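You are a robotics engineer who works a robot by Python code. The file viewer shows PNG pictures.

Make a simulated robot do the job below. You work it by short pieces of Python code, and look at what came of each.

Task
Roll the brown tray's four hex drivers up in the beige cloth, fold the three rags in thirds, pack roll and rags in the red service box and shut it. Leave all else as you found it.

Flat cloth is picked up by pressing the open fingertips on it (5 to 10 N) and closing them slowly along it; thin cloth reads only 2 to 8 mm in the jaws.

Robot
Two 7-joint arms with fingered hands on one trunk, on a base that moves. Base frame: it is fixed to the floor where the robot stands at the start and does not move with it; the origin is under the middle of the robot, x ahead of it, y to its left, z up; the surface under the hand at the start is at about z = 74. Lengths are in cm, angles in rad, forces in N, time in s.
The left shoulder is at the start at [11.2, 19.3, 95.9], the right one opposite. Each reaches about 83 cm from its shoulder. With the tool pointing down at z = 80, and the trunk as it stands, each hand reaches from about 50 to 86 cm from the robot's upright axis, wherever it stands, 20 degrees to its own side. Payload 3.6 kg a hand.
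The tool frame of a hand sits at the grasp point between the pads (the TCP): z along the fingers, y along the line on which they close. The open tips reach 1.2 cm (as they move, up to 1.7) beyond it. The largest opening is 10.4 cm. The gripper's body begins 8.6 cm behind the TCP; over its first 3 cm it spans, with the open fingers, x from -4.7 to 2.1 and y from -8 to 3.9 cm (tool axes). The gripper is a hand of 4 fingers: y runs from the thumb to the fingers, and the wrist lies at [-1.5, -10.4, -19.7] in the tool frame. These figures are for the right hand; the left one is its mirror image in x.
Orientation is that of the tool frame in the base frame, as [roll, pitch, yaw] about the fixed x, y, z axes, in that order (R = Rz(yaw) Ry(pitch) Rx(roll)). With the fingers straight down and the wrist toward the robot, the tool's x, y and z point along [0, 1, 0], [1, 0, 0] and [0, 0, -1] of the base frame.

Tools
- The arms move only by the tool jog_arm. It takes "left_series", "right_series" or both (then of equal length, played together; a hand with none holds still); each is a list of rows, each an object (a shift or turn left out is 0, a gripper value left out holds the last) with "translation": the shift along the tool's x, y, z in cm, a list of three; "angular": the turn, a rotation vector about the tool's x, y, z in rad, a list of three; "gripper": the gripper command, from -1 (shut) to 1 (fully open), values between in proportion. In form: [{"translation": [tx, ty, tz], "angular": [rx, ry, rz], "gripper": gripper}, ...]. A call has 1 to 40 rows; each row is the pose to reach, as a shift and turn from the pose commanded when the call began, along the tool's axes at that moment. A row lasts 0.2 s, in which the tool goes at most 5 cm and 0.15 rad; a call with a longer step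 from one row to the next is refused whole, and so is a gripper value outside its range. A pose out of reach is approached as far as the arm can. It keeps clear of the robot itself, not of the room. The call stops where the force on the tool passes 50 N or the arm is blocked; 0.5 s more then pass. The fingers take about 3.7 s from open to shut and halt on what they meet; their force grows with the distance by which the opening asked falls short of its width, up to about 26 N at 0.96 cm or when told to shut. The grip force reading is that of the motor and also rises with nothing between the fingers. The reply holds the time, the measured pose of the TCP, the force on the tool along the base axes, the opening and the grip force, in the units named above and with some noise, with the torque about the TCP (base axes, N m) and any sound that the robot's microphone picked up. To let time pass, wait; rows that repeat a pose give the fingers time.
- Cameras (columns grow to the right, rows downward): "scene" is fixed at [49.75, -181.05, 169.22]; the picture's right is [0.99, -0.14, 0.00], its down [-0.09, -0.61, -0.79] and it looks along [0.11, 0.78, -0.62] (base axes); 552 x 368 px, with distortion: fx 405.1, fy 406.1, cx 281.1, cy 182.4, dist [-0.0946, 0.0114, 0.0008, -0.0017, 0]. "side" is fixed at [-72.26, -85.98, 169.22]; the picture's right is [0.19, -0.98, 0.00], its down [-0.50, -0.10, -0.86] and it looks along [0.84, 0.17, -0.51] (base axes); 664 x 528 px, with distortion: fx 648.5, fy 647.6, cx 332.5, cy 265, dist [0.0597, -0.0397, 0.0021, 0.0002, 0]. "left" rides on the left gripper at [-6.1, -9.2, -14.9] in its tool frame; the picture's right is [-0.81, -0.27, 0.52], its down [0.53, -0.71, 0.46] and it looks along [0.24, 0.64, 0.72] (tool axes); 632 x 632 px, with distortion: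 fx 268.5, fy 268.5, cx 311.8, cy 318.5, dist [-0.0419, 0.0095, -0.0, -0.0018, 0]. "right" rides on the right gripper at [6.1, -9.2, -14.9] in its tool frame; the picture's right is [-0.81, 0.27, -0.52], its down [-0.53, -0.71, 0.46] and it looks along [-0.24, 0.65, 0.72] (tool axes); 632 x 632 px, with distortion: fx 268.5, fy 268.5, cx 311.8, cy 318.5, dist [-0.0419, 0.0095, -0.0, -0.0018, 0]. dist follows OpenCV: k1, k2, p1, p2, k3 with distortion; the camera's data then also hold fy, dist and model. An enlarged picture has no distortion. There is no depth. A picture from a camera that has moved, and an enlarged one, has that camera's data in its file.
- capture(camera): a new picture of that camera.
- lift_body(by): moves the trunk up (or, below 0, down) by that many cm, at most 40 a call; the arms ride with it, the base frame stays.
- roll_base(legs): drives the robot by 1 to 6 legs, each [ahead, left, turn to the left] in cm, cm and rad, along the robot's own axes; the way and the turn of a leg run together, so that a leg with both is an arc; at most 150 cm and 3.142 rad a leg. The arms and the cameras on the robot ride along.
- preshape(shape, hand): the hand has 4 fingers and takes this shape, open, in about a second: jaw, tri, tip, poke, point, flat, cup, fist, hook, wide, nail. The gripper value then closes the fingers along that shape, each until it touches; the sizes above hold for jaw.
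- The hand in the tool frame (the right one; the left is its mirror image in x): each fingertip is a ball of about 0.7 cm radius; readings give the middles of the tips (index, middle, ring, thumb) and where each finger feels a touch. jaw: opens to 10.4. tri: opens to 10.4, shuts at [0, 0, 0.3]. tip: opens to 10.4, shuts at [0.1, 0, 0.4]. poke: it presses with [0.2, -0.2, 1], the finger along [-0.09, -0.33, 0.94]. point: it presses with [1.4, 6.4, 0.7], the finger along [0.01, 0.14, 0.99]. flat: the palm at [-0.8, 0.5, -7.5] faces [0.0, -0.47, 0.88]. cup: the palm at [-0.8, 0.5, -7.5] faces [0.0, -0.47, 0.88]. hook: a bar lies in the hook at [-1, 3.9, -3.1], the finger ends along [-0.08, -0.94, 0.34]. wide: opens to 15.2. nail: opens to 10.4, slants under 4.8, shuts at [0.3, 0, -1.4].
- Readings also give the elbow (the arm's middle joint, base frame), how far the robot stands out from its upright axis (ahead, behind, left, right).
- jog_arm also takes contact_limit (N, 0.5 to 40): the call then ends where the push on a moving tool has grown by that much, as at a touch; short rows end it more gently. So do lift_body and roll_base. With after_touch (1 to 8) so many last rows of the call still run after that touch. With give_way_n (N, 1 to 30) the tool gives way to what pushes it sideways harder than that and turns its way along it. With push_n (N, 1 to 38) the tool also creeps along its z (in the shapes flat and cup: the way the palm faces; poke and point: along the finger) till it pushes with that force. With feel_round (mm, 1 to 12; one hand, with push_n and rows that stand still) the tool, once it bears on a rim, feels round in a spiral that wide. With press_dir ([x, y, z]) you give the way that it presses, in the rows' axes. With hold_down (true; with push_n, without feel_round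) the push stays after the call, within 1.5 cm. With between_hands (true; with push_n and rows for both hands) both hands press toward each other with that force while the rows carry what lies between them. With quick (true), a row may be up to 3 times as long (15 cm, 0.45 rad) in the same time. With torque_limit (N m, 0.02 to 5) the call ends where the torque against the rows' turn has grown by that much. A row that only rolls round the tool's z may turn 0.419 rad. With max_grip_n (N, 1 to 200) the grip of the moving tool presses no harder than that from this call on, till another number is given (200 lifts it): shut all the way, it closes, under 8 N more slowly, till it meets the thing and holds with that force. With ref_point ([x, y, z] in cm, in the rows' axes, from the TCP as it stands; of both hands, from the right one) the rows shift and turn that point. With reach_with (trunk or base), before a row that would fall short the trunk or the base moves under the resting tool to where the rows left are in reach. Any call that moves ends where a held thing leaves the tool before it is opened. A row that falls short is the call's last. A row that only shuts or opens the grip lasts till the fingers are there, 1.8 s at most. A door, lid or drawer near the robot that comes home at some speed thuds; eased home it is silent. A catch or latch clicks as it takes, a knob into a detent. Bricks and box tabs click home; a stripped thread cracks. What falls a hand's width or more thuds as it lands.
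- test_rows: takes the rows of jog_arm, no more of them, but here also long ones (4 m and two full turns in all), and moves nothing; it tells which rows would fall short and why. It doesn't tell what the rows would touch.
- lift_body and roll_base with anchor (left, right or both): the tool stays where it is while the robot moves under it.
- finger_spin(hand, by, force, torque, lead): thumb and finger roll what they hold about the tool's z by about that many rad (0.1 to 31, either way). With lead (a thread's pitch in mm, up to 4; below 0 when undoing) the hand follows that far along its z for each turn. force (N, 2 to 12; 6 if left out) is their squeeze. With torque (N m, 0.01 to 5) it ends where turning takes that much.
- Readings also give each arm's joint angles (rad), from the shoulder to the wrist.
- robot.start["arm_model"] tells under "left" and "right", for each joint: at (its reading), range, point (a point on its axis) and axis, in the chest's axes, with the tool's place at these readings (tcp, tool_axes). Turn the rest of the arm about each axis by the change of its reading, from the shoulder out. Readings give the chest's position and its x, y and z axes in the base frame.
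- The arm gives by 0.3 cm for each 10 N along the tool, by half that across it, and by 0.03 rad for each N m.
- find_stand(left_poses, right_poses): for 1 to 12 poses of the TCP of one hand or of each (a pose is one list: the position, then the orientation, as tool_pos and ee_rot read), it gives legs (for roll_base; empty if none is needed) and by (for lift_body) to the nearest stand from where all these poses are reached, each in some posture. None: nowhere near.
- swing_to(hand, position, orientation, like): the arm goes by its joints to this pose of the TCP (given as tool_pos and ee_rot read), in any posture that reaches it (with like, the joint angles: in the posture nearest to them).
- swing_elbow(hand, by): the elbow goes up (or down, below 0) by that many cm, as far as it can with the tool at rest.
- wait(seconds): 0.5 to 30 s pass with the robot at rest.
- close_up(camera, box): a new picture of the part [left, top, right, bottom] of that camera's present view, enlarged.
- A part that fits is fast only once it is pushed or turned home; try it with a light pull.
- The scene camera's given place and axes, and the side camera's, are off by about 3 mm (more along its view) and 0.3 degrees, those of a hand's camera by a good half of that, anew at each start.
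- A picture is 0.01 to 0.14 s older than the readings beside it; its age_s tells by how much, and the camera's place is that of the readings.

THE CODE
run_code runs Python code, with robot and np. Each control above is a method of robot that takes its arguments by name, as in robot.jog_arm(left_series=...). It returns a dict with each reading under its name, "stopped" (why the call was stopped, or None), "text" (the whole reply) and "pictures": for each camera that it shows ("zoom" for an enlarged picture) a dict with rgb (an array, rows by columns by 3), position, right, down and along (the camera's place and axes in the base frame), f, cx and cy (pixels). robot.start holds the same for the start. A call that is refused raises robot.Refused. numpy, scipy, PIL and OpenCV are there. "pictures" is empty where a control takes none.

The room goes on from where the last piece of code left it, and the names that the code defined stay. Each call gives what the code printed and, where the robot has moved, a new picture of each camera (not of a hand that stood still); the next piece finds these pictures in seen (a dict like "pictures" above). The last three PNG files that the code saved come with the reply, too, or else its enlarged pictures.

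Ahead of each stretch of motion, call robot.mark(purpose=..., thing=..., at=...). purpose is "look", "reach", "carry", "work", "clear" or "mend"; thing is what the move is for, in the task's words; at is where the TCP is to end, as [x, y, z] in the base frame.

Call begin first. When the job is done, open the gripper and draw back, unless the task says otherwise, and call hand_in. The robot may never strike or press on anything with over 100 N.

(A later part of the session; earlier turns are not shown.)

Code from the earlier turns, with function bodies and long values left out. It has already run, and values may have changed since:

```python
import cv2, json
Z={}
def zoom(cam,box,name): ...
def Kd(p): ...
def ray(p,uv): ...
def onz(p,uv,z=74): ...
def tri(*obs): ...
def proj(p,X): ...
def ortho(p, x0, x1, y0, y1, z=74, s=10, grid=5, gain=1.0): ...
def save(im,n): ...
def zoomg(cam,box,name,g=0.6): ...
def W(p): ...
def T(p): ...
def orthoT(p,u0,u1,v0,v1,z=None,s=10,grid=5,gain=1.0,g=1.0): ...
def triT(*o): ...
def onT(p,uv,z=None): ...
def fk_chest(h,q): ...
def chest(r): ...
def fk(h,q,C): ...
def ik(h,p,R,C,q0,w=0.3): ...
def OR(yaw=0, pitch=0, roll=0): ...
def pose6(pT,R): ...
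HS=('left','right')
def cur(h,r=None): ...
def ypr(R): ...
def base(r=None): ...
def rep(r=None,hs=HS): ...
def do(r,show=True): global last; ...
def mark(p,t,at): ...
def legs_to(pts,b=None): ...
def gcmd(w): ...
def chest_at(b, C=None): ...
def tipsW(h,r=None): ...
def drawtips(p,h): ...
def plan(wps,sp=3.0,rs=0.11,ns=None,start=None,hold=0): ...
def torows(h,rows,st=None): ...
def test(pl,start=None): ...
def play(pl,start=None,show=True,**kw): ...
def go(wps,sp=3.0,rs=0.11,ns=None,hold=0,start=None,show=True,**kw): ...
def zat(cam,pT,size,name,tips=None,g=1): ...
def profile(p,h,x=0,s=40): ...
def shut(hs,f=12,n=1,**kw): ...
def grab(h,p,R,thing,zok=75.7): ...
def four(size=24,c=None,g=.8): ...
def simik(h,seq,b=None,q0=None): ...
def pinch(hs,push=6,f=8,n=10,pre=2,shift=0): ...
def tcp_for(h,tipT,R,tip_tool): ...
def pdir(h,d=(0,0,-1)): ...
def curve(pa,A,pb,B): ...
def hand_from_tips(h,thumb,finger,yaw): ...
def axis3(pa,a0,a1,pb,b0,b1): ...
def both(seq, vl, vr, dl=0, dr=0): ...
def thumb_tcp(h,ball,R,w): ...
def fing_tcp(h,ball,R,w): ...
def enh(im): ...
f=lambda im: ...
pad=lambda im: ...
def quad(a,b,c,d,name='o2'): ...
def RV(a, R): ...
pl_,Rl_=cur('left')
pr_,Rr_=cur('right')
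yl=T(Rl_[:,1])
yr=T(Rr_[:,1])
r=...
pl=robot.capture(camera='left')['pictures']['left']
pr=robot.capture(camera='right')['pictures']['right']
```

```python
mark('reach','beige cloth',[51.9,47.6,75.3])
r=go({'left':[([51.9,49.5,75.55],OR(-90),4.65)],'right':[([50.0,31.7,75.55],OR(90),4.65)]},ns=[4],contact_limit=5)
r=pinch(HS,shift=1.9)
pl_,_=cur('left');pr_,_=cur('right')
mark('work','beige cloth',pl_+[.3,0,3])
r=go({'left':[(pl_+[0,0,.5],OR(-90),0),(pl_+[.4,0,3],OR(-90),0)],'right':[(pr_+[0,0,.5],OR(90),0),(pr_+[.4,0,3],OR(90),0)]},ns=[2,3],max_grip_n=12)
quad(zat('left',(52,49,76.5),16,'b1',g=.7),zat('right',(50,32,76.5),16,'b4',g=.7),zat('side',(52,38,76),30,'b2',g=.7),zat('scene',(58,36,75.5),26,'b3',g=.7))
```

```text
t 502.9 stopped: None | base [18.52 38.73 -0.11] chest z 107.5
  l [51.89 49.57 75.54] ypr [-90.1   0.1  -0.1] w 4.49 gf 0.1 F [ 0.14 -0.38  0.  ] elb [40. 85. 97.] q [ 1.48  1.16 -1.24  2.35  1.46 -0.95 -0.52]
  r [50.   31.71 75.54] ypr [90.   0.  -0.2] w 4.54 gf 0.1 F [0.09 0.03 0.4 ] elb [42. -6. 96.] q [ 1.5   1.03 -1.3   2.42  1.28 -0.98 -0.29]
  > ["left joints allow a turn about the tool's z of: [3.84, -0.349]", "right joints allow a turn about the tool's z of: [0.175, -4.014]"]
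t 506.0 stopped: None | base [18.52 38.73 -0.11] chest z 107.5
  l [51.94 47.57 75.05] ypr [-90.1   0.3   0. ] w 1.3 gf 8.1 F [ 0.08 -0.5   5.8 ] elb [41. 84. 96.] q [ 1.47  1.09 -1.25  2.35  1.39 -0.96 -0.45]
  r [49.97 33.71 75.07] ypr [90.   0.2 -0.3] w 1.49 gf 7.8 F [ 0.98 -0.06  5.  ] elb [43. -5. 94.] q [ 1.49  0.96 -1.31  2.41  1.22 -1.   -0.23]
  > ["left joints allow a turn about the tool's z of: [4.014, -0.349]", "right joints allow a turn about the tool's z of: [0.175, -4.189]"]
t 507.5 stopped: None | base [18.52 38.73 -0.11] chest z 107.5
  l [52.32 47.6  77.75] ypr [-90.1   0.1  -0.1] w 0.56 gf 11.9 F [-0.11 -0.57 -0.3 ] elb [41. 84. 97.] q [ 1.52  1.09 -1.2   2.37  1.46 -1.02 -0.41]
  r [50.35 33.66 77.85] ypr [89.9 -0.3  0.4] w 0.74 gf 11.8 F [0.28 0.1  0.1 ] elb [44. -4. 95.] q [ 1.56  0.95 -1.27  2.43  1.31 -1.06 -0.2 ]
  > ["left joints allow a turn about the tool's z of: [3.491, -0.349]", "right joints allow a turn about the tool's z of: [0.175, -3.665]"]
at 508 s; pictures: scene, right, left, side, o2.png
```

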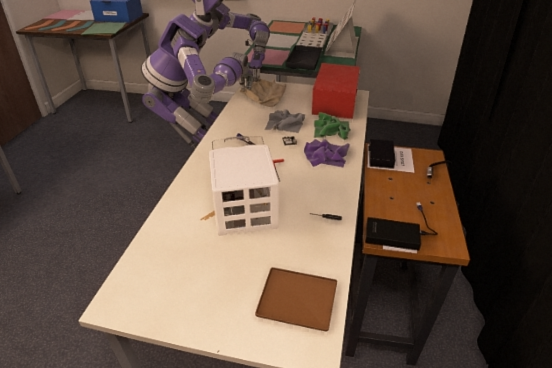

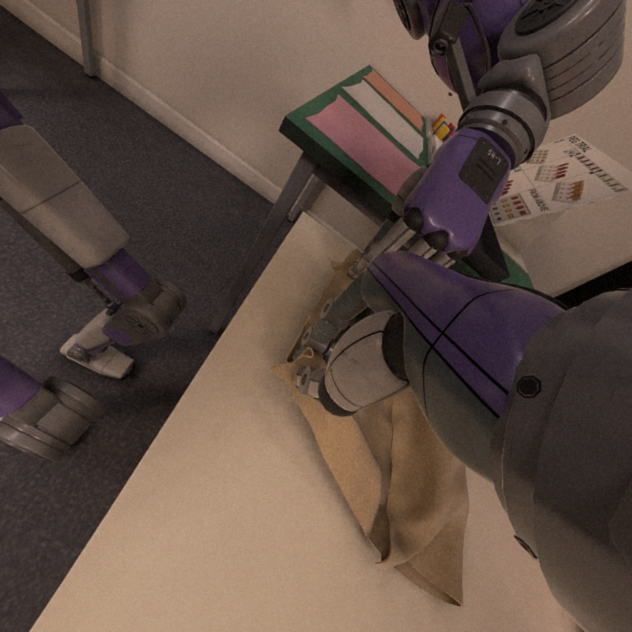

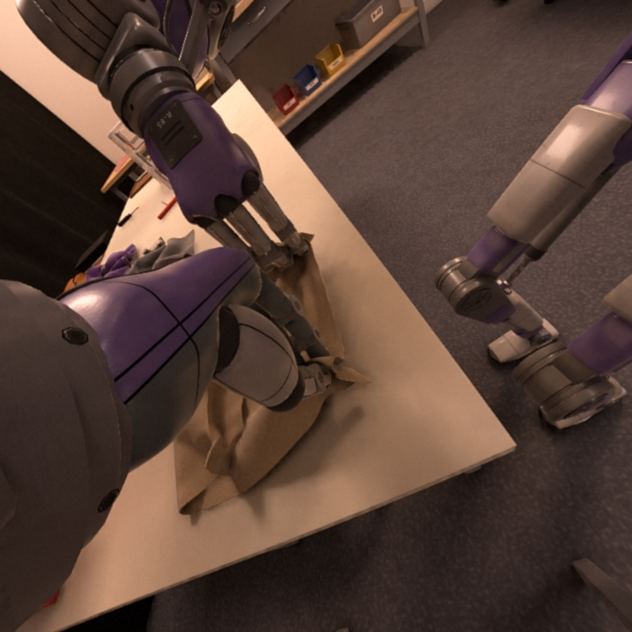

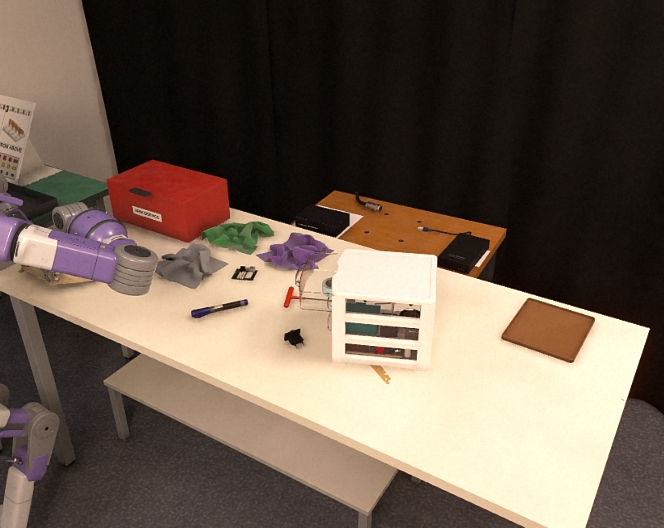

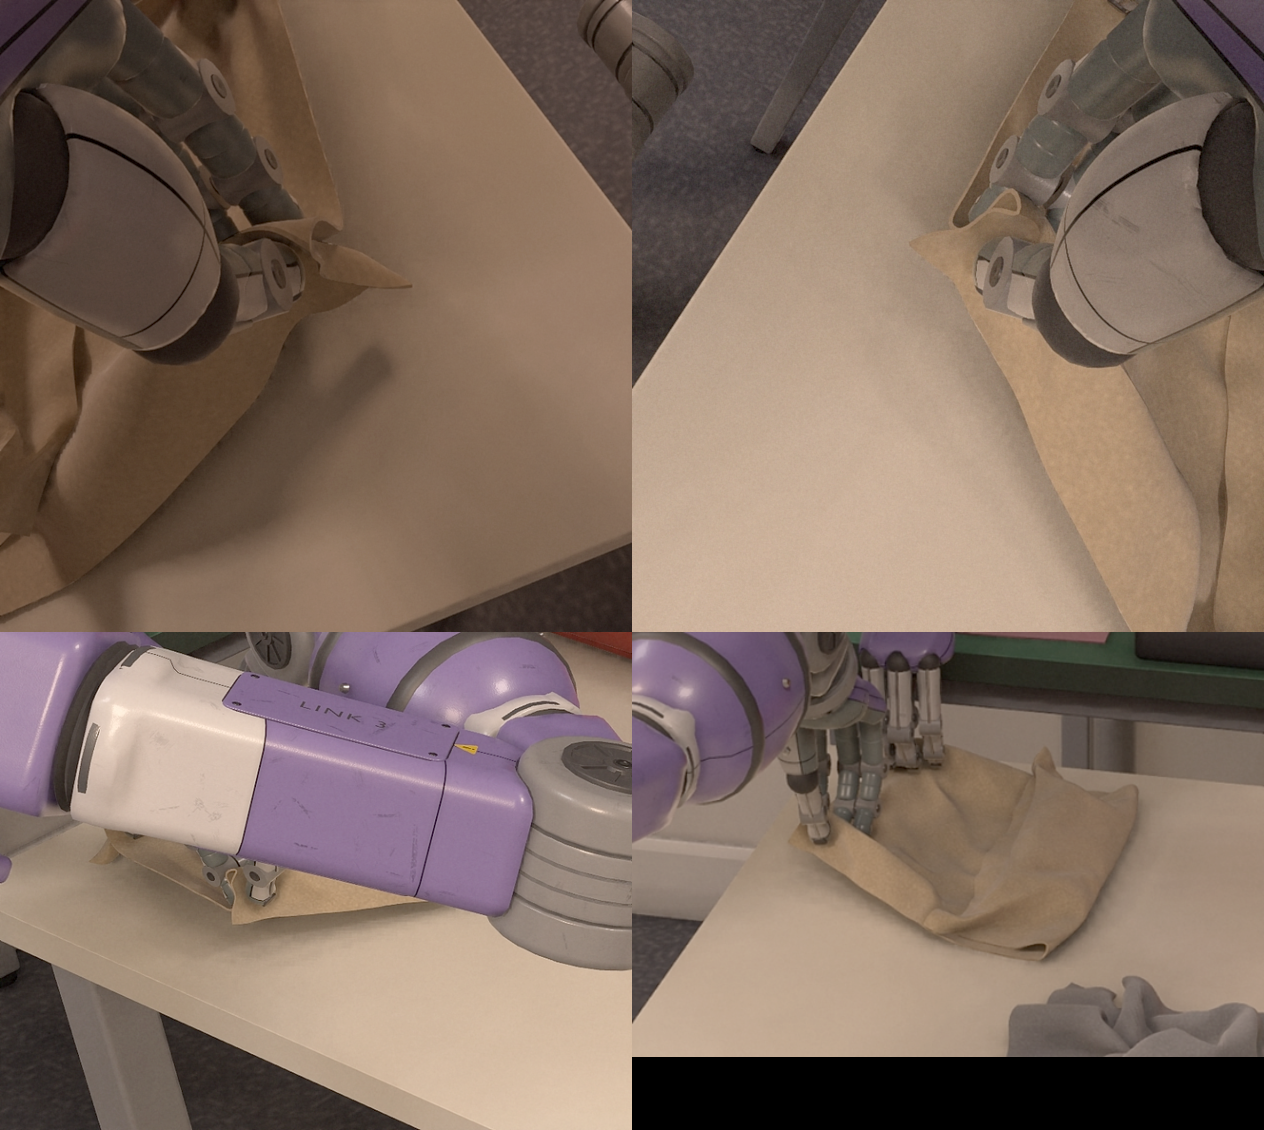

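```python
Lp=[(54.5,81.6,3),(58.5,84.3,9),(63.4,85.3,15),(68,84.2,22),(71,81.4,28),(71.8,79.2,30)]
Rp=[(52.7,82.1,3),(57,85.1,9),(62.5,86.2,15),(67.5,85.0,22),(70.9,81.8,28),(71.8,79.2,30)]
vs=np.linspace(0,-1.2,7)[1:]
L=[([u,47.6+d,z],OR(-90,0,-a),0) for (u,z,a),d in zip(Lp,vs)];Rr=[([u,33.66+d,z],OR(90,0,a),0) for (u,z,a),d in zip(Rp,vs)]
mark('work','beige cloth',L[-1][0])
r=go({'left':L,'right':Rr},sp=1.6,rs=.09,max_grip_n=12)
quad(zat('left',(67,44,76.5),24,'b1',g=.7),zat('right',(67,34,76.5),24,'b4',g=.7),zat('side',(66,38,76),26,'b2',g=.7),zat('scene',(66,36,75.5),22,'b3',g=.7))
pl=robot.capture(camera='left')['pictures']['left'];pr=robot.capture(camera='right')['pictures']['right']
save(np.hstack([orthoT(pl,56,80,22,56,75.2,18,2,g=.8),orthoT(pr,56,80,22,56,75.2,18,2,g=.8)]),'o1')
```

```text
t 512.4 stopped: None | base [18.52 38.73 -0.11] chest z 107.44
  l [71.79 46.44 79.19] ypr [-89.9  -0.3 -29.7] w 0.28 gf 12.1 F [-0.25 -0.2   0.  ] elb [56. 67. 97.] q [ 1.82  0.38 -1.16  0.9   1.94 -1.66 -0.9 ]
  r [71.82 32.47 79.17] ypr [90.   0.  29.7] w 0.48 gf 12.0 F [-0.57 -1.06 -0.1 ] elb [56. 11. 97.] q [ 1.82  0.34 -1.17  0.89  1.95 -1.64 -0.89]
  > ["left joints allow a turn about the tool's z of: [0.349, -3.142]", "right joints allow a turn about the tool's z of: [3.142, -0.349]"]
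at 513 s; pictures: scene, right, left, side, o2.png, o1.png
```

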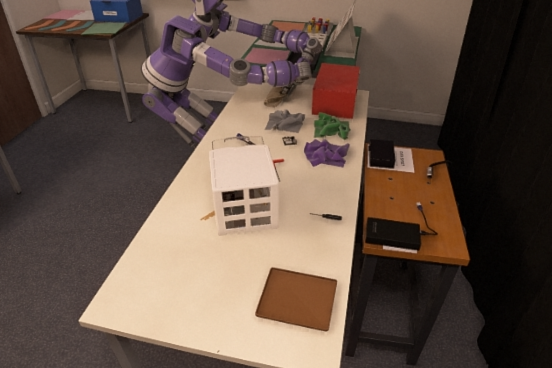

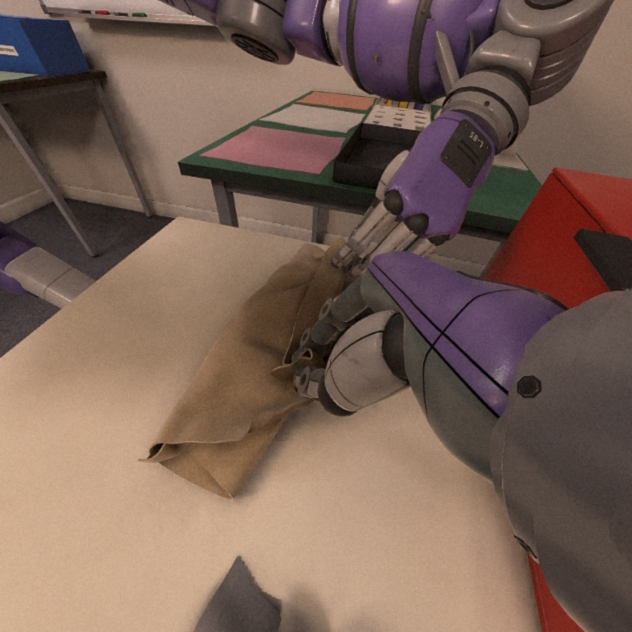

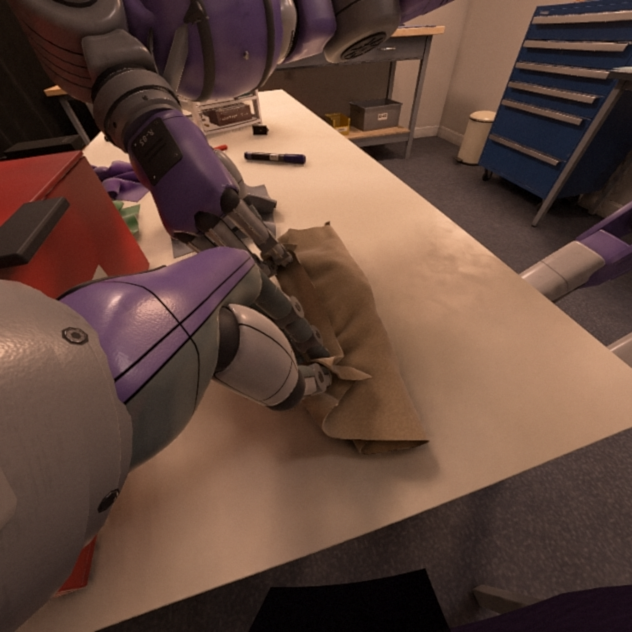

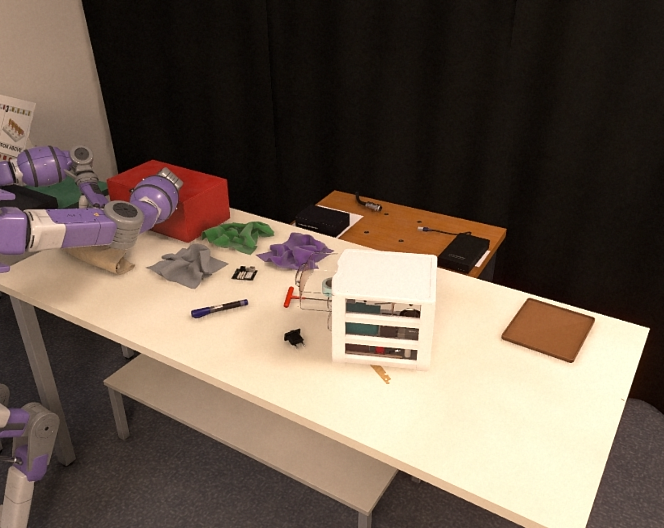

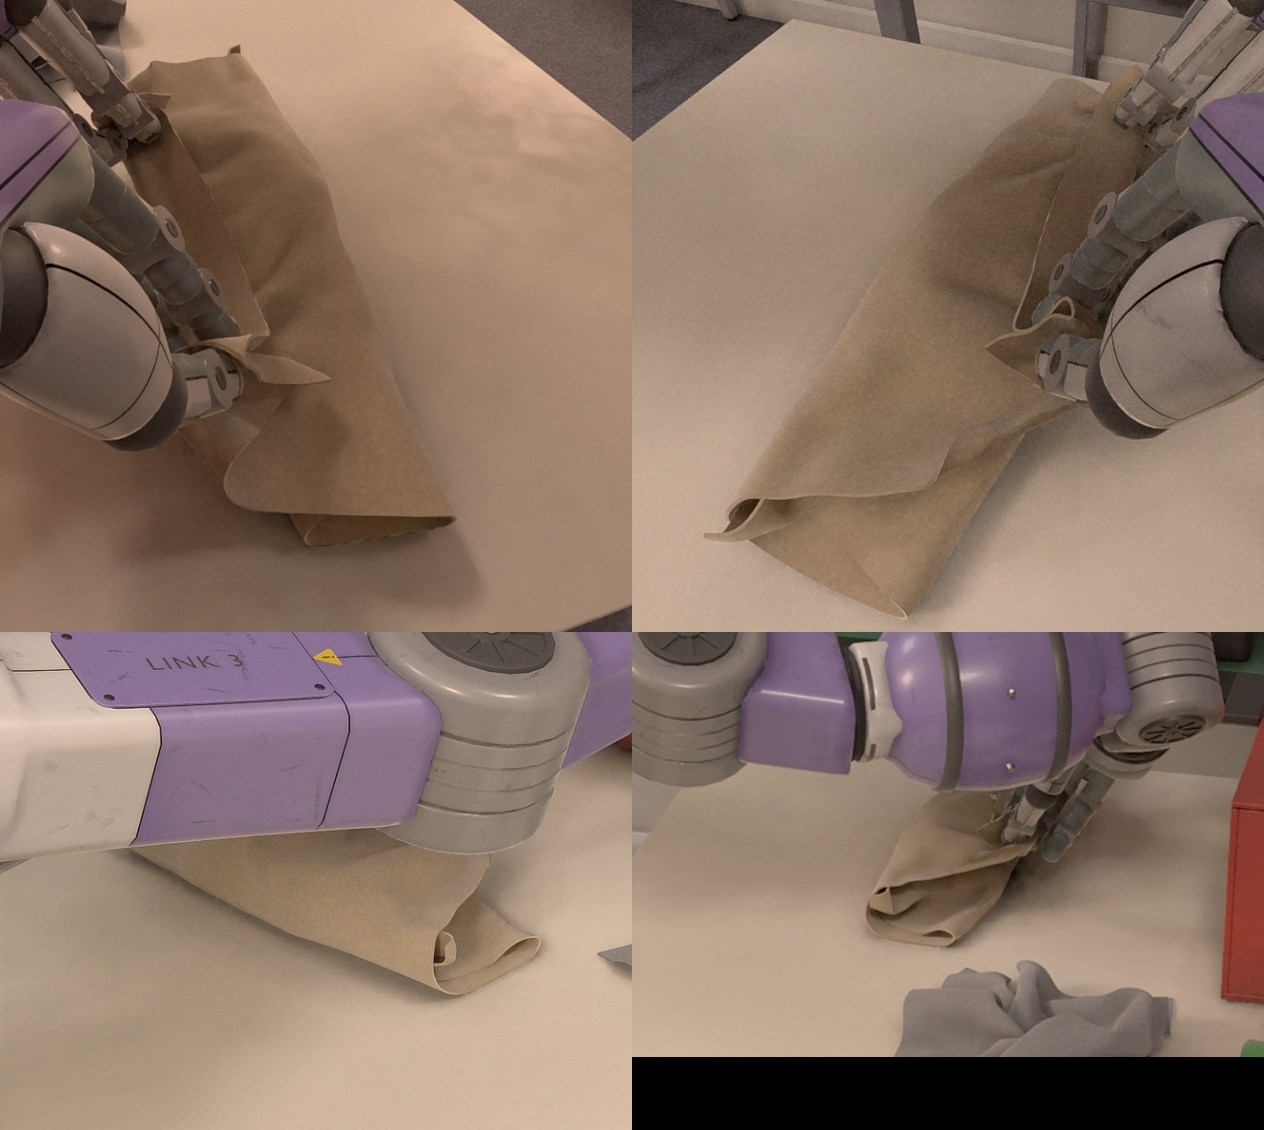

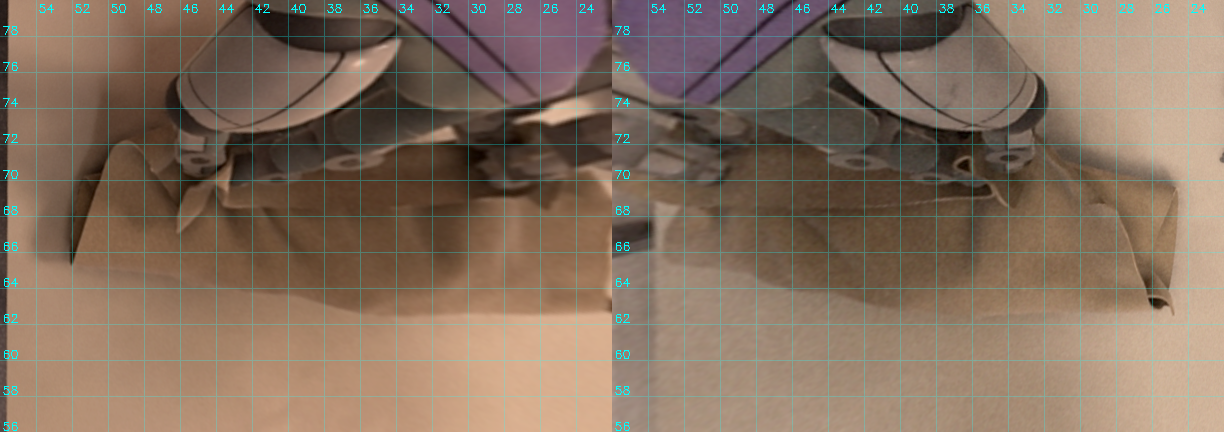

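```python
mark('clear','beige cloth',[75,49.5,80.5])
L=[([72.3,46.4,78.3],OR(-90,0,-32),0),([73.2,47.8,78.1],OR(-90,0,-30),2.4),([75.0,49.0,78.0],OR(-90,0,-22),4.0),([75.5,49.5,80.5],OR(-90,0,-12),4.3)]
Rr=[([72.1,32.4,78.3],OR(90,0,32),0),([73.0,31.0,78.1],OR(90,0,30),2.4),([74.8,29.8,78.0],OR(90,0,22),4.0),([75.3,29.3,80.5],OR(90,0,12),4.3)]
r=go({'left':L,'right':Rr},ns=[2,5,4,3])
quad(zat('left',(68,44,76),24,'b1',g=.7),zat('right',(68,34,76),24,'b4',g=.7),zat('side',(66,34,76),22,'b2',g=.7),zat('scene',(67,36,75.5),20,'b3',g=.7))
pl=robot.capture(camera='left')['pictures']['left'];pr=robot.capture(camera='right')['pictures']['right']
save(np.hstack([orthoT(pl,56,80,22,56,75.2,18,2,g=.8),orthoT(pr,56,80,22,56,75.2,18,2,g=.8)]),'o1')
```

```text
t 515.9 stopped: None | base [18.51 38.73 -0.11] chest z 107.4
  l [75.49 49.47 80.57] ypr [-90.1   0.  -12.4] w 4.39 gf 0.1 F [-0.24 -0.51 -0.5 ] elb [55. 71. 98.] q [ 1.85  0.53 -1.17  1.09  1.87 -1.5  -1.  ]
  r [75.39 29.32 80.57] ypr [90.  0. 12.] w 4.18 gf 0.1 F [ 0.3  -0.53 -0.2 ] elb [55.  7. 98.] q [ 1.86  0.5  -1.19  1.11  1.88 -1.46 -0.98]
  > ["left joints allow a turn about the tool's z of: [0.524, -3.665]", "right joints allow a turn about the tool's z of: [3.665, -0.524]"]
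at 516 s; pictures: scene, right, left, side, o2.png, o1.png
```

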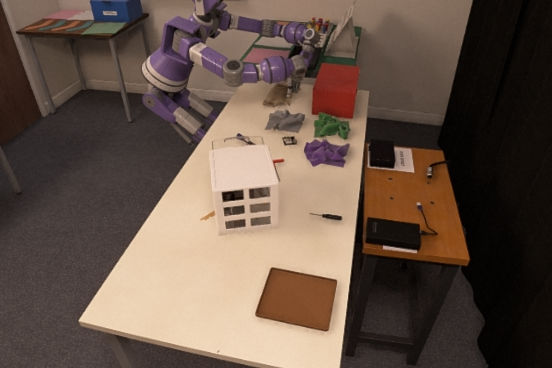

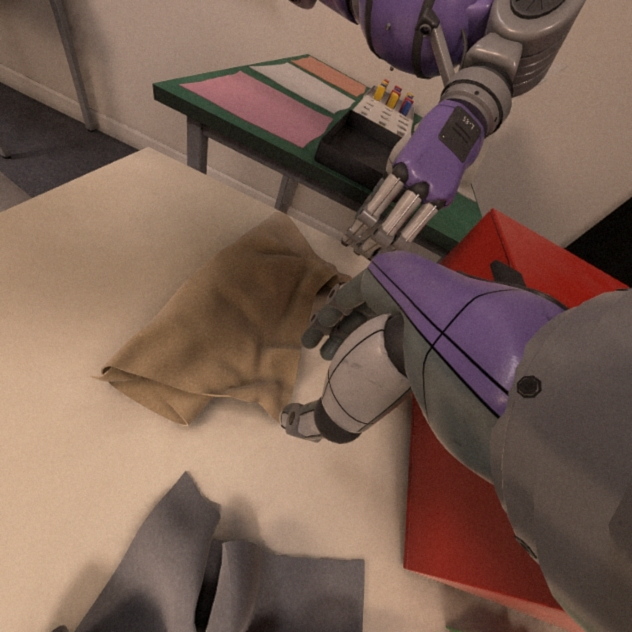

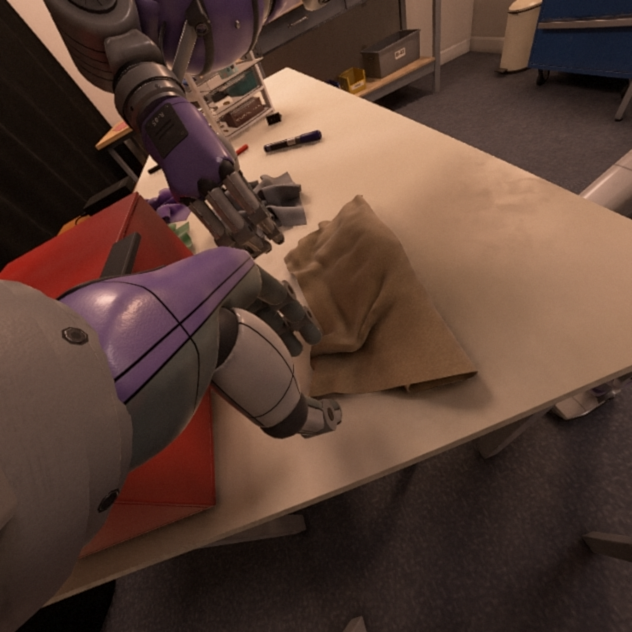

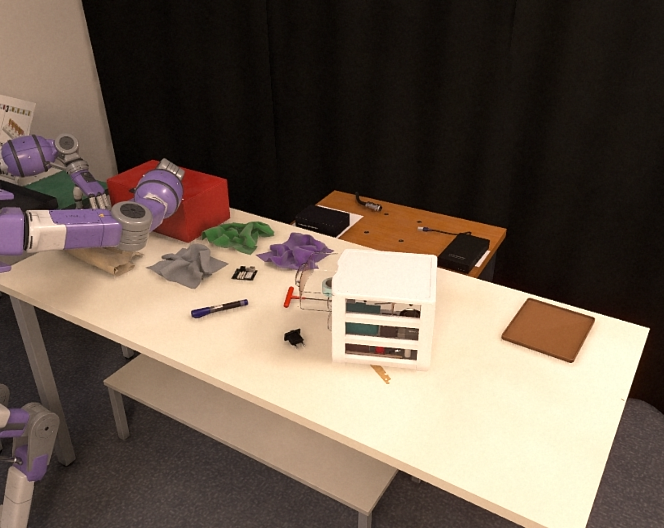

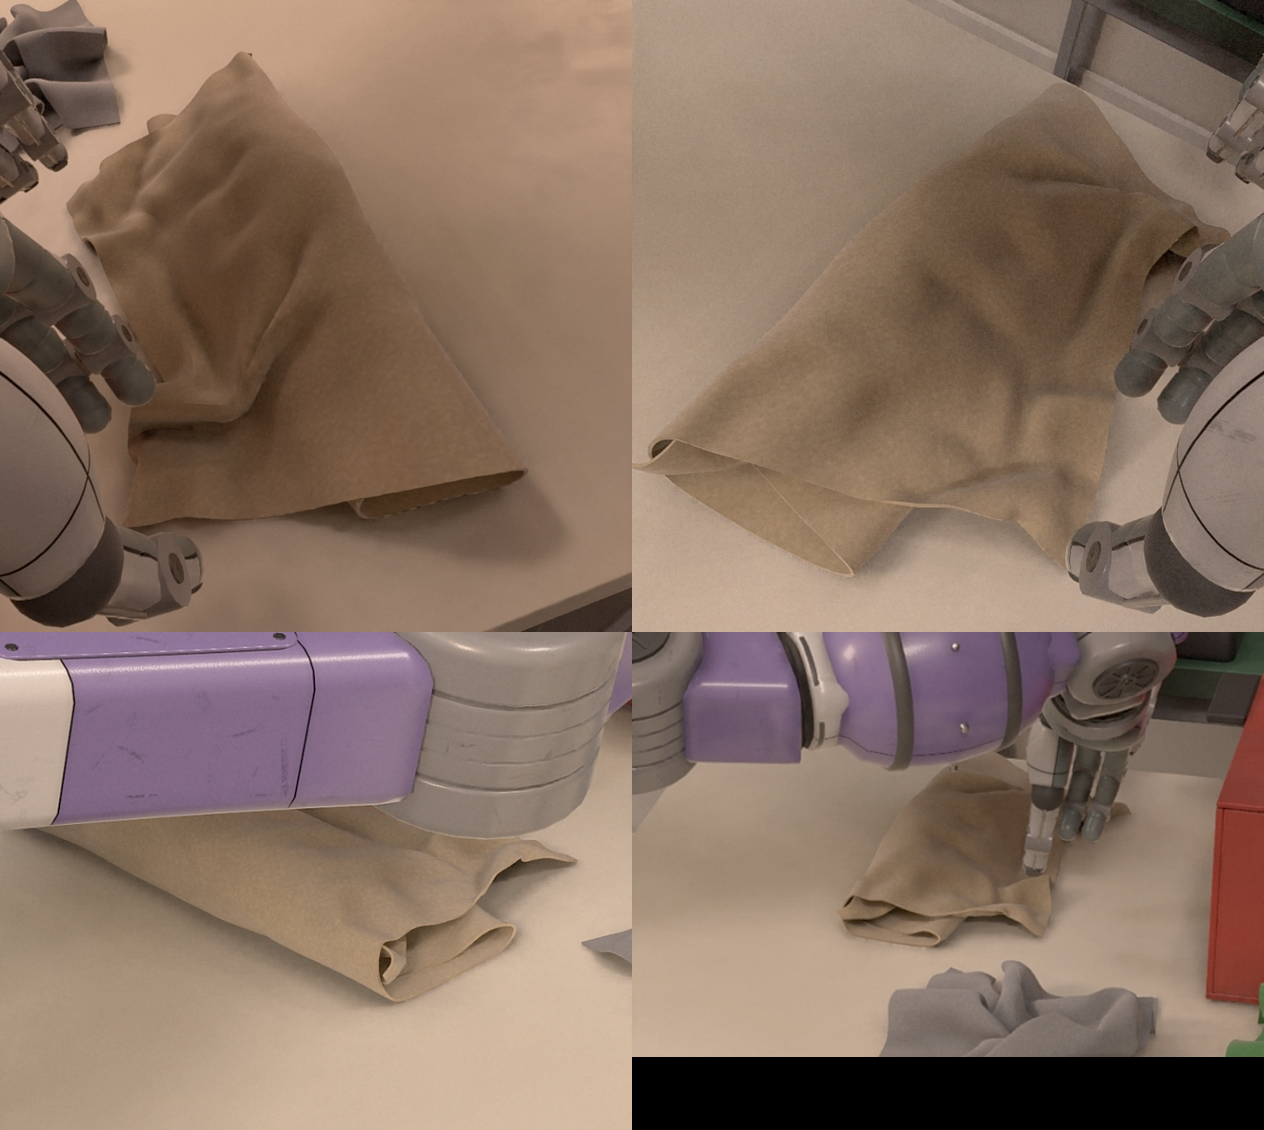

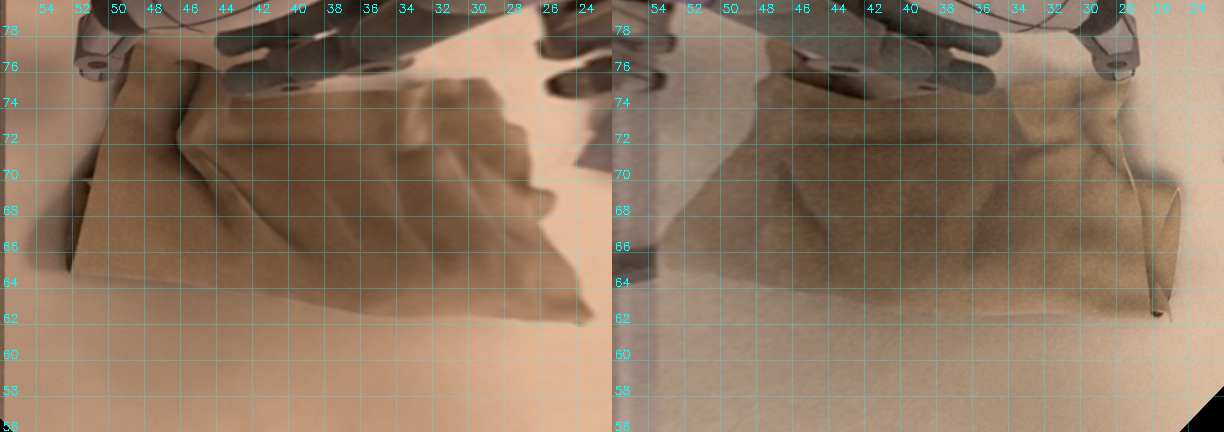

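```python
def overlay(q,pts,col=(0,255,255),r=2,im=None):
    im=(q['im'] if im is None else im).copy()
    for p in pts:
        uv=proj(q,W(p))[0];cv2.circle(im,(int(round(uv[0])),int(round(uv[1]))),r,col,-1)
    return im
def prof(v,du=0):
    P=[]
    for c in[(64.1,75.2),(66.2,75.2),(68.4,75.2),(65.15,76.95)]:
        for a in np.arange(0,360,30): P.append([c[0]+du+(v-39)*.075+1.0*np.cos(np.radians(a)),v,c[1]+1.0*np.sin(np.radians(a))])
    return P
qs=[zat('left',(67,42,76),18,'b1',g=.7),zat('right',(67,38,76),18,'b4',g=.7),zat('scene',(67,40,75.5),12,'b3',g=.7),zat('side',(66,36,76),16,'b2',g=.7)]
out=[]
for q,du in zip(qs,(0,0,-.7,0)):
    im=overlay(q,prof(36.5,du),r=1);im=overlay(q,prof(45.5,du),(255,0,255),1,im);out.append({'im':im})
quad(*out)
# dense stereo between the hand cameras by a height sweep
pl=Z['b1'];pr=Z['b4']
def sweep(pa,pb,u0,u1,v0,v1,zs,s=20,win=31):
    best=None;S=[]
    for z in zs:
        A=orthoT(pa,u0,u1,v0,v1,z,s,1000).astype(np.float32).mean(2);B=orthoT(pb,u0,u1,v0,v1,z,s,1000).astype(np.float32).mean(2)
        hp=lambda I:cv2.GaussianBlur(I,(0,0),1.0)-cv2.GaussianBlur(I,(0,0),4)
        A,B=hp(A),hp(B);bl=lambda I:cv2.GaussianBlur(I,(0,0),win/3)
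        S.append(bl(A*B)/np.sqrt(bl(A*A)*bl(B*B)+1e-6))
    S=np.array(S);return zs[S.argmax(0)],S.max(0)
zs=np.arange(73.6,79.5,.05)
Hh,Cc=sweep(pl,pr,60,76,30,48,zs,20,30)
np.set_printoptions(linewidth=200)
for v in(46,44,42,40,38,36,34,32):
    j=int((48-v)*20);print(v,np.array([Hh[int((76-u)*20),j] for u in np.arange(61,75.5,1)]).round(1),np.array([Cc[int((76-u)*20),j] for u in np.arange(61,75.5,2)]).round(1))
```

```text
46 [79.3 79.3 79.3 75.5 75.5 77.9 74.7 74.3 76.1 74.9 75.7 77.1 77.1 78.7 74.2] [0.9 0.3 0.3 0.2 0.3 0.3 0.3 0.1]
44 [79.4 79.2 78.5 76.4 76.6 75.9 76.4 76.4 76.5 76.4 76.7 75.7 73.8 78.  78. ] [0.8 0.3 0.5 0.3 0.5 0.2 0.3 0.6]
42 [75.8 76.  76.3 76.2 76.1 79.1 77.3 79.4 78.5 78.5 78.6 75.8 75.4 77.  78. ] [0.2 0.3 0.2 0.3 0.3 0.2 0.6 0.3]
40 [75.5 75.7 76.7 76.8 74.1 78.1 79.  78.4 78.4 78.3 76.9 75.7 75.6 77.  79.1] [0.2 0.5 0.2 0.2 0.3 0.2 0.6 0.2]
38 [76.3 75.3 75.4 75.4 75.7 74.6 77.2 73.6 76.5 79.5 77.4 73.7 76.8 77.3 77.9] [0.2 0.6 0.3 0.2 0.2 0.2 0.4 0.4]
36 [79.5 74.  74.1 74.  76.9 75.7 74.8 79.4 74.1 75.7 74.7 73.9 74.5 78.2 78.2] [0.7 0.3 0.2 0.2 0.2 0.2 0.3 0.5]
34 [79.4 79.3 79.3 74.6 77.5 77.6 77.4 76.3 75.9 74.  74.8 74.1 75.1 77.5 77.5] [0.8 0.2 0.2 0.2 0.2 0.2 0.2 0.4]
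32 [79.3 79.2 79.2 79.1 77.4 75.3 78.2 78.8 79.3 79.3 75.5 74.8 74.1 77.8 74.6] [0.8 0.8 0.2 0.2 0.3 0.3 0.2 0.2]
at 516 s; pictures: o2.png
```

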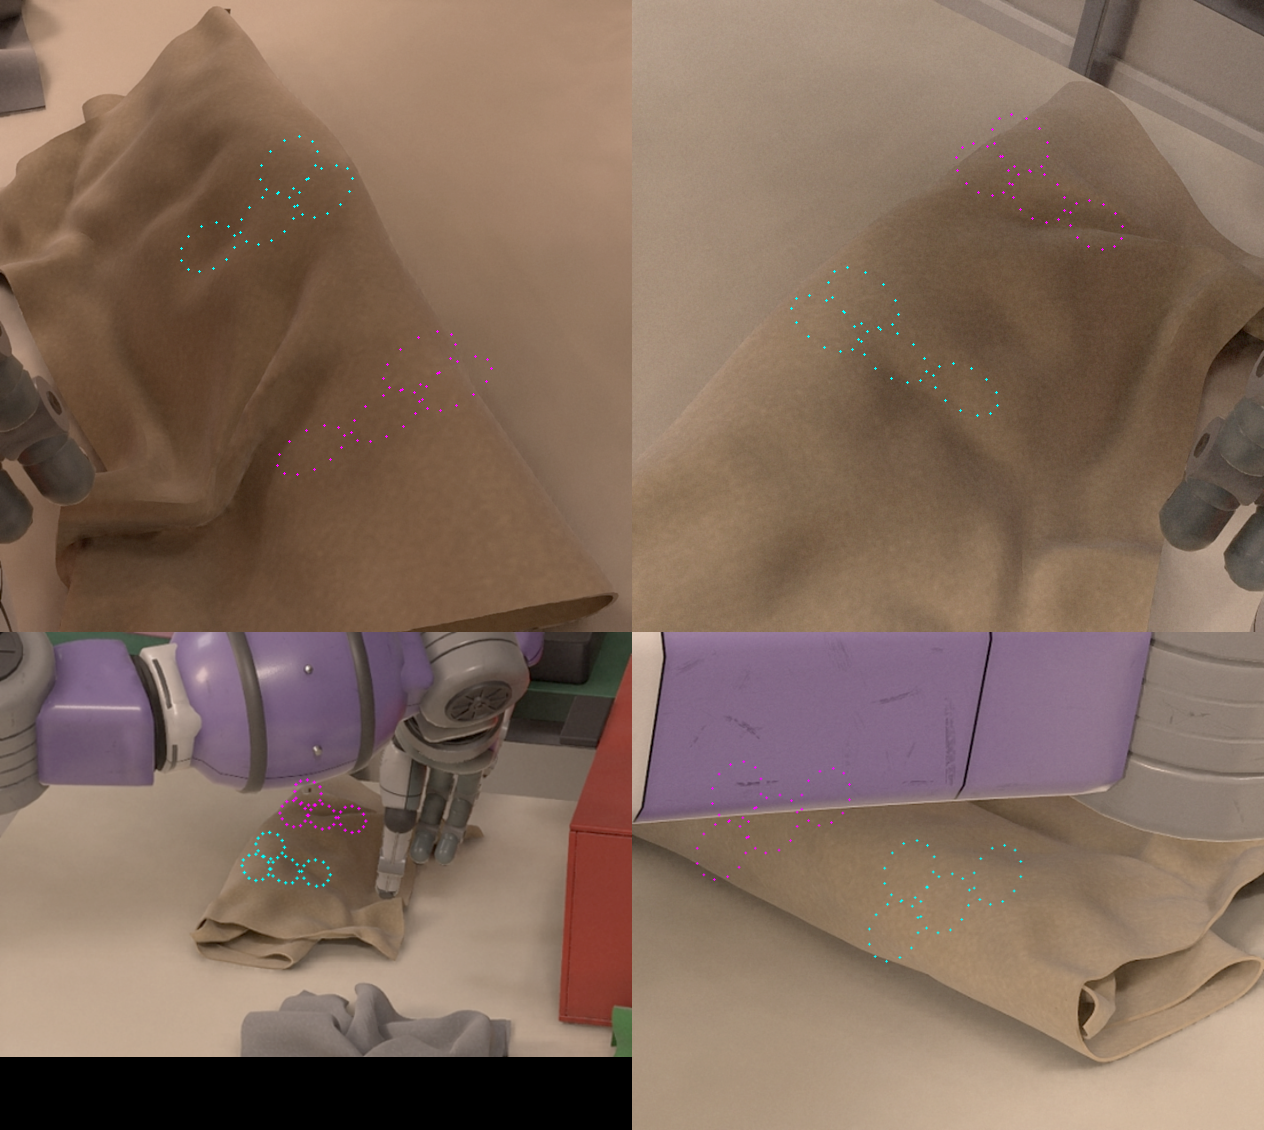

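```python
RL=OR(-9.5)
L=[([72,45,84.5],OR(-55,0,-4),7.5),([67.2,38.7,82.5],OR(-14),10.0),([67.2,38.7,79.8],RL,10.2)]
Rr=[([72,22,85],OR(82,0,5),4.3),([64,13,86],OR(72),4.4),([63,12,86],OR(70),4.4)]
simik('left',[(a,b) for a,b,c in L]+[([67.2,38.7,75.4],RL),([68,38.7,83],RV(25,OR(-3))),([77.5,38.7,76],RV(15,OR(0)))]);simik('right',[(a,b) for a,b,c in Rr])
mark('reach','beige cloth',L[-1][0])
r=go({'left':L,'right':Rr},sp=3,rs=.12)
print(T(tipsW('left')))
def dropt(h,z):
    P=T(tipsW(h));P[:,2]=z;return P
qs=[zat('left',(67,39,76),22,'b1',g=.7),zat('right',(67,39,76),22,'b4',g=.7),zat('scene',(67,40,76),16,'b3',g=.7),zat('side',(66,38,76),22,'b2',g=.7)]
quad(*[{'im':overlay(q,dropt('left',74.5),r=3)} for q in qs])
```

```text
l [72.  45.  84.5] [-55.  -0.  -4.] q [ 1.73  0.73 -1.05  1.83  1.35 -1.2   0.04] err 0.0 0.00 elb [50. 77. 97.] wr [ 68.  55. 104.]
  l [67.2 38.7 82.5] [-14.  -0.   0.] q [ 1.62  0.46 -1.12  2.14  0.61 -1.71  1.08] err 0.0 0.00 elb [53. 69. 92.] wr [ 57.  43. 102.]
  l [67.2 38.7 79.8] [-10.  -0.   0.] q [ 1.57  0.45 -1.16  2.12  0.52 -1.71  1.16] err 0.0 0.00 elb [52. 69. 91.] wr [ 57.  42. 100.]
  l [67.2 38.7 75.4] [-10.  -0.   0.] q [ 1.5   0.47 -1.23  2.07  0.43 -1.61  1.16] err 0.0 0.00 elb [51. 69. 89.] wr [57. 42. 95.]
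  l [68.  38.7 83. ] [ -3. -25.  -1.] q [ 1.69  0.29 -0.98  1.74  0.94 -1.93  1.08] err 0.0 0.00 elb [55. 64. 93.] wr [ 67.  41. 105.]
  l [77.5 38.7 76. ] [ -0. -15.  -0.] q [ 1.68  0.24 -1.1   1.42  0.71 -1.59  0.96] err 0.0 0.00 elb [55. 63. 93.] wr [73. 40. 98.]
  r [72 22 85] [82. -0.  5.] q [ 1.84  0.86 -1.12  1.54  1.87 -1.36 -0.8 ] err 0.0 0.00 elb [ 49.  -3. 100.] wr [ 74.  11. 105.]
  r [64 13 86] [72. -0.  0.] q [ 1.75  1.34 -1.1   1.94  1.93 -1.16 -0.76] err 0.0 0.00 elb [ 36. -11. 103.] wr [ 62.   3. 106.]
  r [63 12 86] [70. -0.  0.] q [ 1.73  1.4  -1.1   1.98  1.94 -1.13 -0.75] err 0.0 0.00 elb [ 35. -11. 104.] wr [ 61.   2. 106.]
t 519.4 stopped: None | base [18.52 38.73 -0.11] chest z 107.55
  l [67.21 38.76 79.71] ypr [-9.4  0.2 -0.1] w 9.85 gf 0.1 F [ 0.31 -0.84 -0.2 ] elb [54. 71. 96.] q [ 1.79  0.51 -1.41  2.12  0.63 -1.58  1.35]
  r [62.98 11.98 86.  ] ypr [70.3 -0.1  0.2] w 4.36 gf 0.1 F [0.38 0.14 0.2 ] elb [ 35. -11. 104.] q [ 1.66  1.39 -1.02  1.97  1.93 -1.15 -0.75]
  > ["left joints allow a turn about the tool's z of: [4.014, -1.745]", "right joints allow a turn about the tool's z of: [3.142, -2.618]"]
[[72.76 37.18 79.42]
 [73.08 38.86 79.31]
 [73.47 40.58 79.77]
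 [61.41 39.72 79.52]]
at 519 s; pictures: scene, right, left, side, o2.png
```

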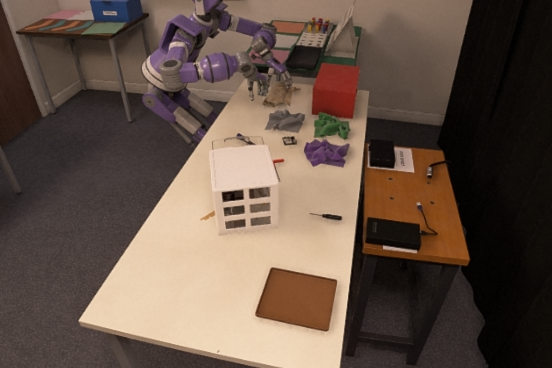

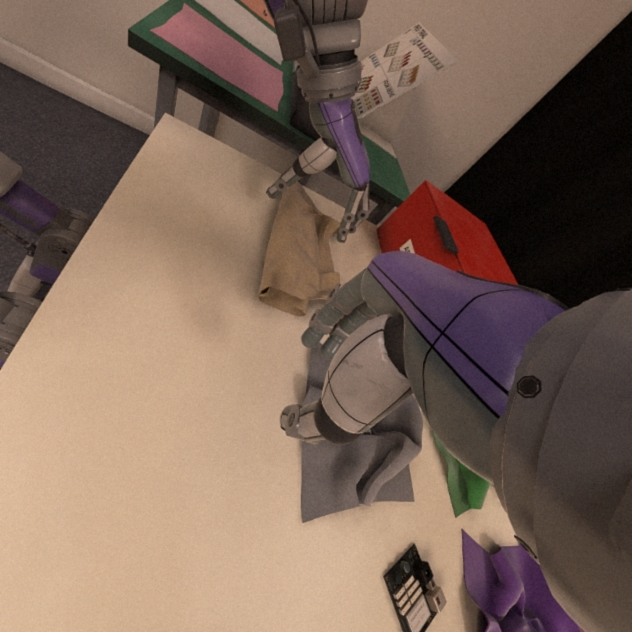

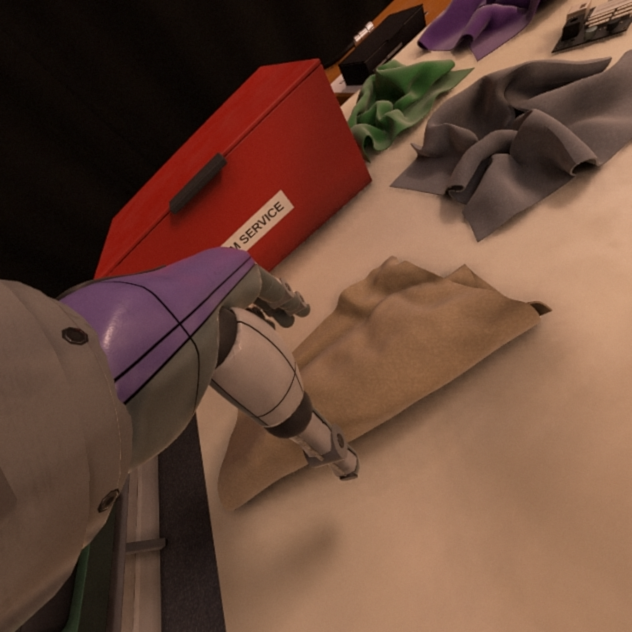

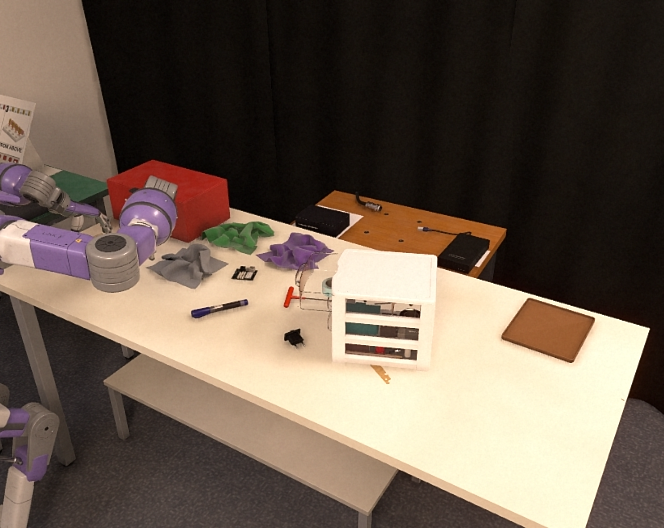

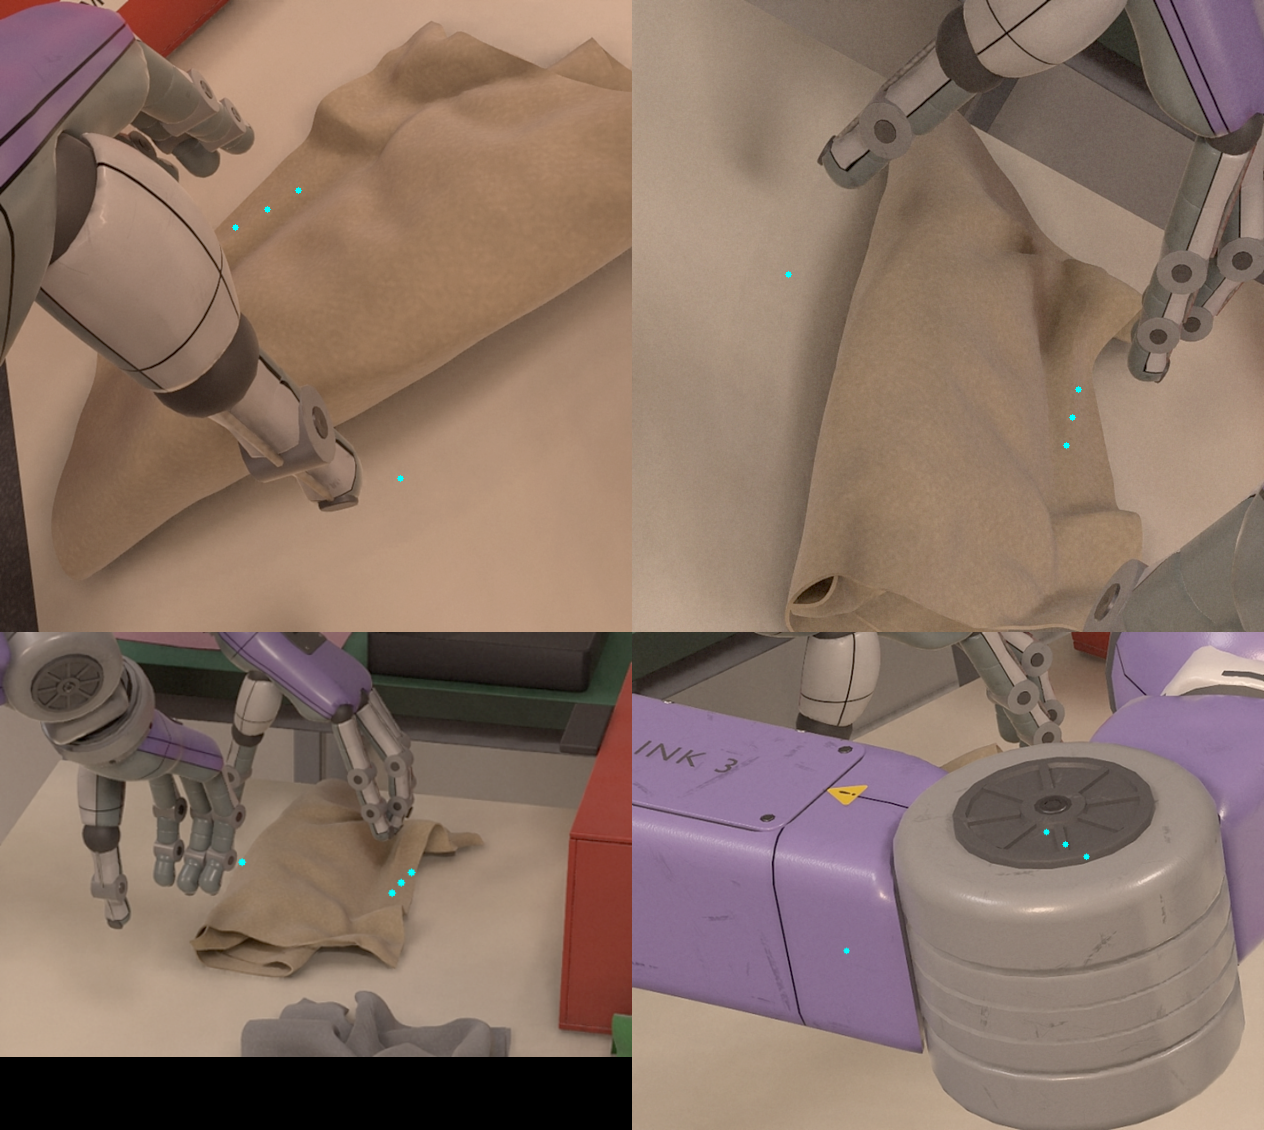

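```python
mark('reach','beige cloth',[67.2,38.7,75.45])
r=go({'left':[([67.3,38.7,76.6],RL,10.0),([67.3,38.7,75.45],OR(-9.5,1.0),9.6)]},ns=[3,3],contact_limit=4)
r=shut('left',4,2)
print(T(tipsW('left')),[l for l in r['text'].split('\n') if 'left_fingertips' in l])
quad(zat('left',(67,39,76),22,'b1',g=.7),zat('right',(67,39,76),22,'b4',g=.7),zat('scene',(67,40,76),16,'b3',g=.7),zat('right',(66,27,76),12,'b2',g=.7))
```

```text
t 521.6 stopped: None | base [18.52 38.73 -0.11] chest z 107.55
  l [67.33 38.68 75.52] ypr [-9.6  0.6  0.1] w 9.65 gf 0.1 F [-0.01 -0.54  0.2 ] elb [53. 71. 94.] q [ 1.71  0.51 -1.46  2.07  0.52 -1.51  1.35]
  > ["left joints allow a turn about the tool's z of: [4.014, -1.745]"]
t 525.5 stopped: None | base [18.52 38.73 -0.11] chest z 107.55
  l [67.33 38.66 75.5 ] ypr [-9.6  0.6  0.1] w 5.04 gf 3.3 F [ 0.52 -0.55  1.9 ] elb [53. 71. 94.] q [ 1.71  0.51 -1.46  2.07  0.52 -1.51  1.35]
  > ['left_mean force: [0.08, -0.52, 0.75]', 'right_mean force: [0.44, 0.05, 0.21]', "left joints allow a turn about the tool's z of: [4.014, -1.745]"]
[[69.48 37.62 75.16]
 [69.59 39.43 75.03]
 [69.59 41.17 75.49]
 [62.53 39.41 75.16]] ['left_fingertips: [[-0.67, 2.29, 0.36], [1.13, 2.1, 0.49], [2.85, 1.81, 0.03], [-0.06, -4.86, 0.29]]']
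at 526 s; pictures: scene, left, side, o2.png
```

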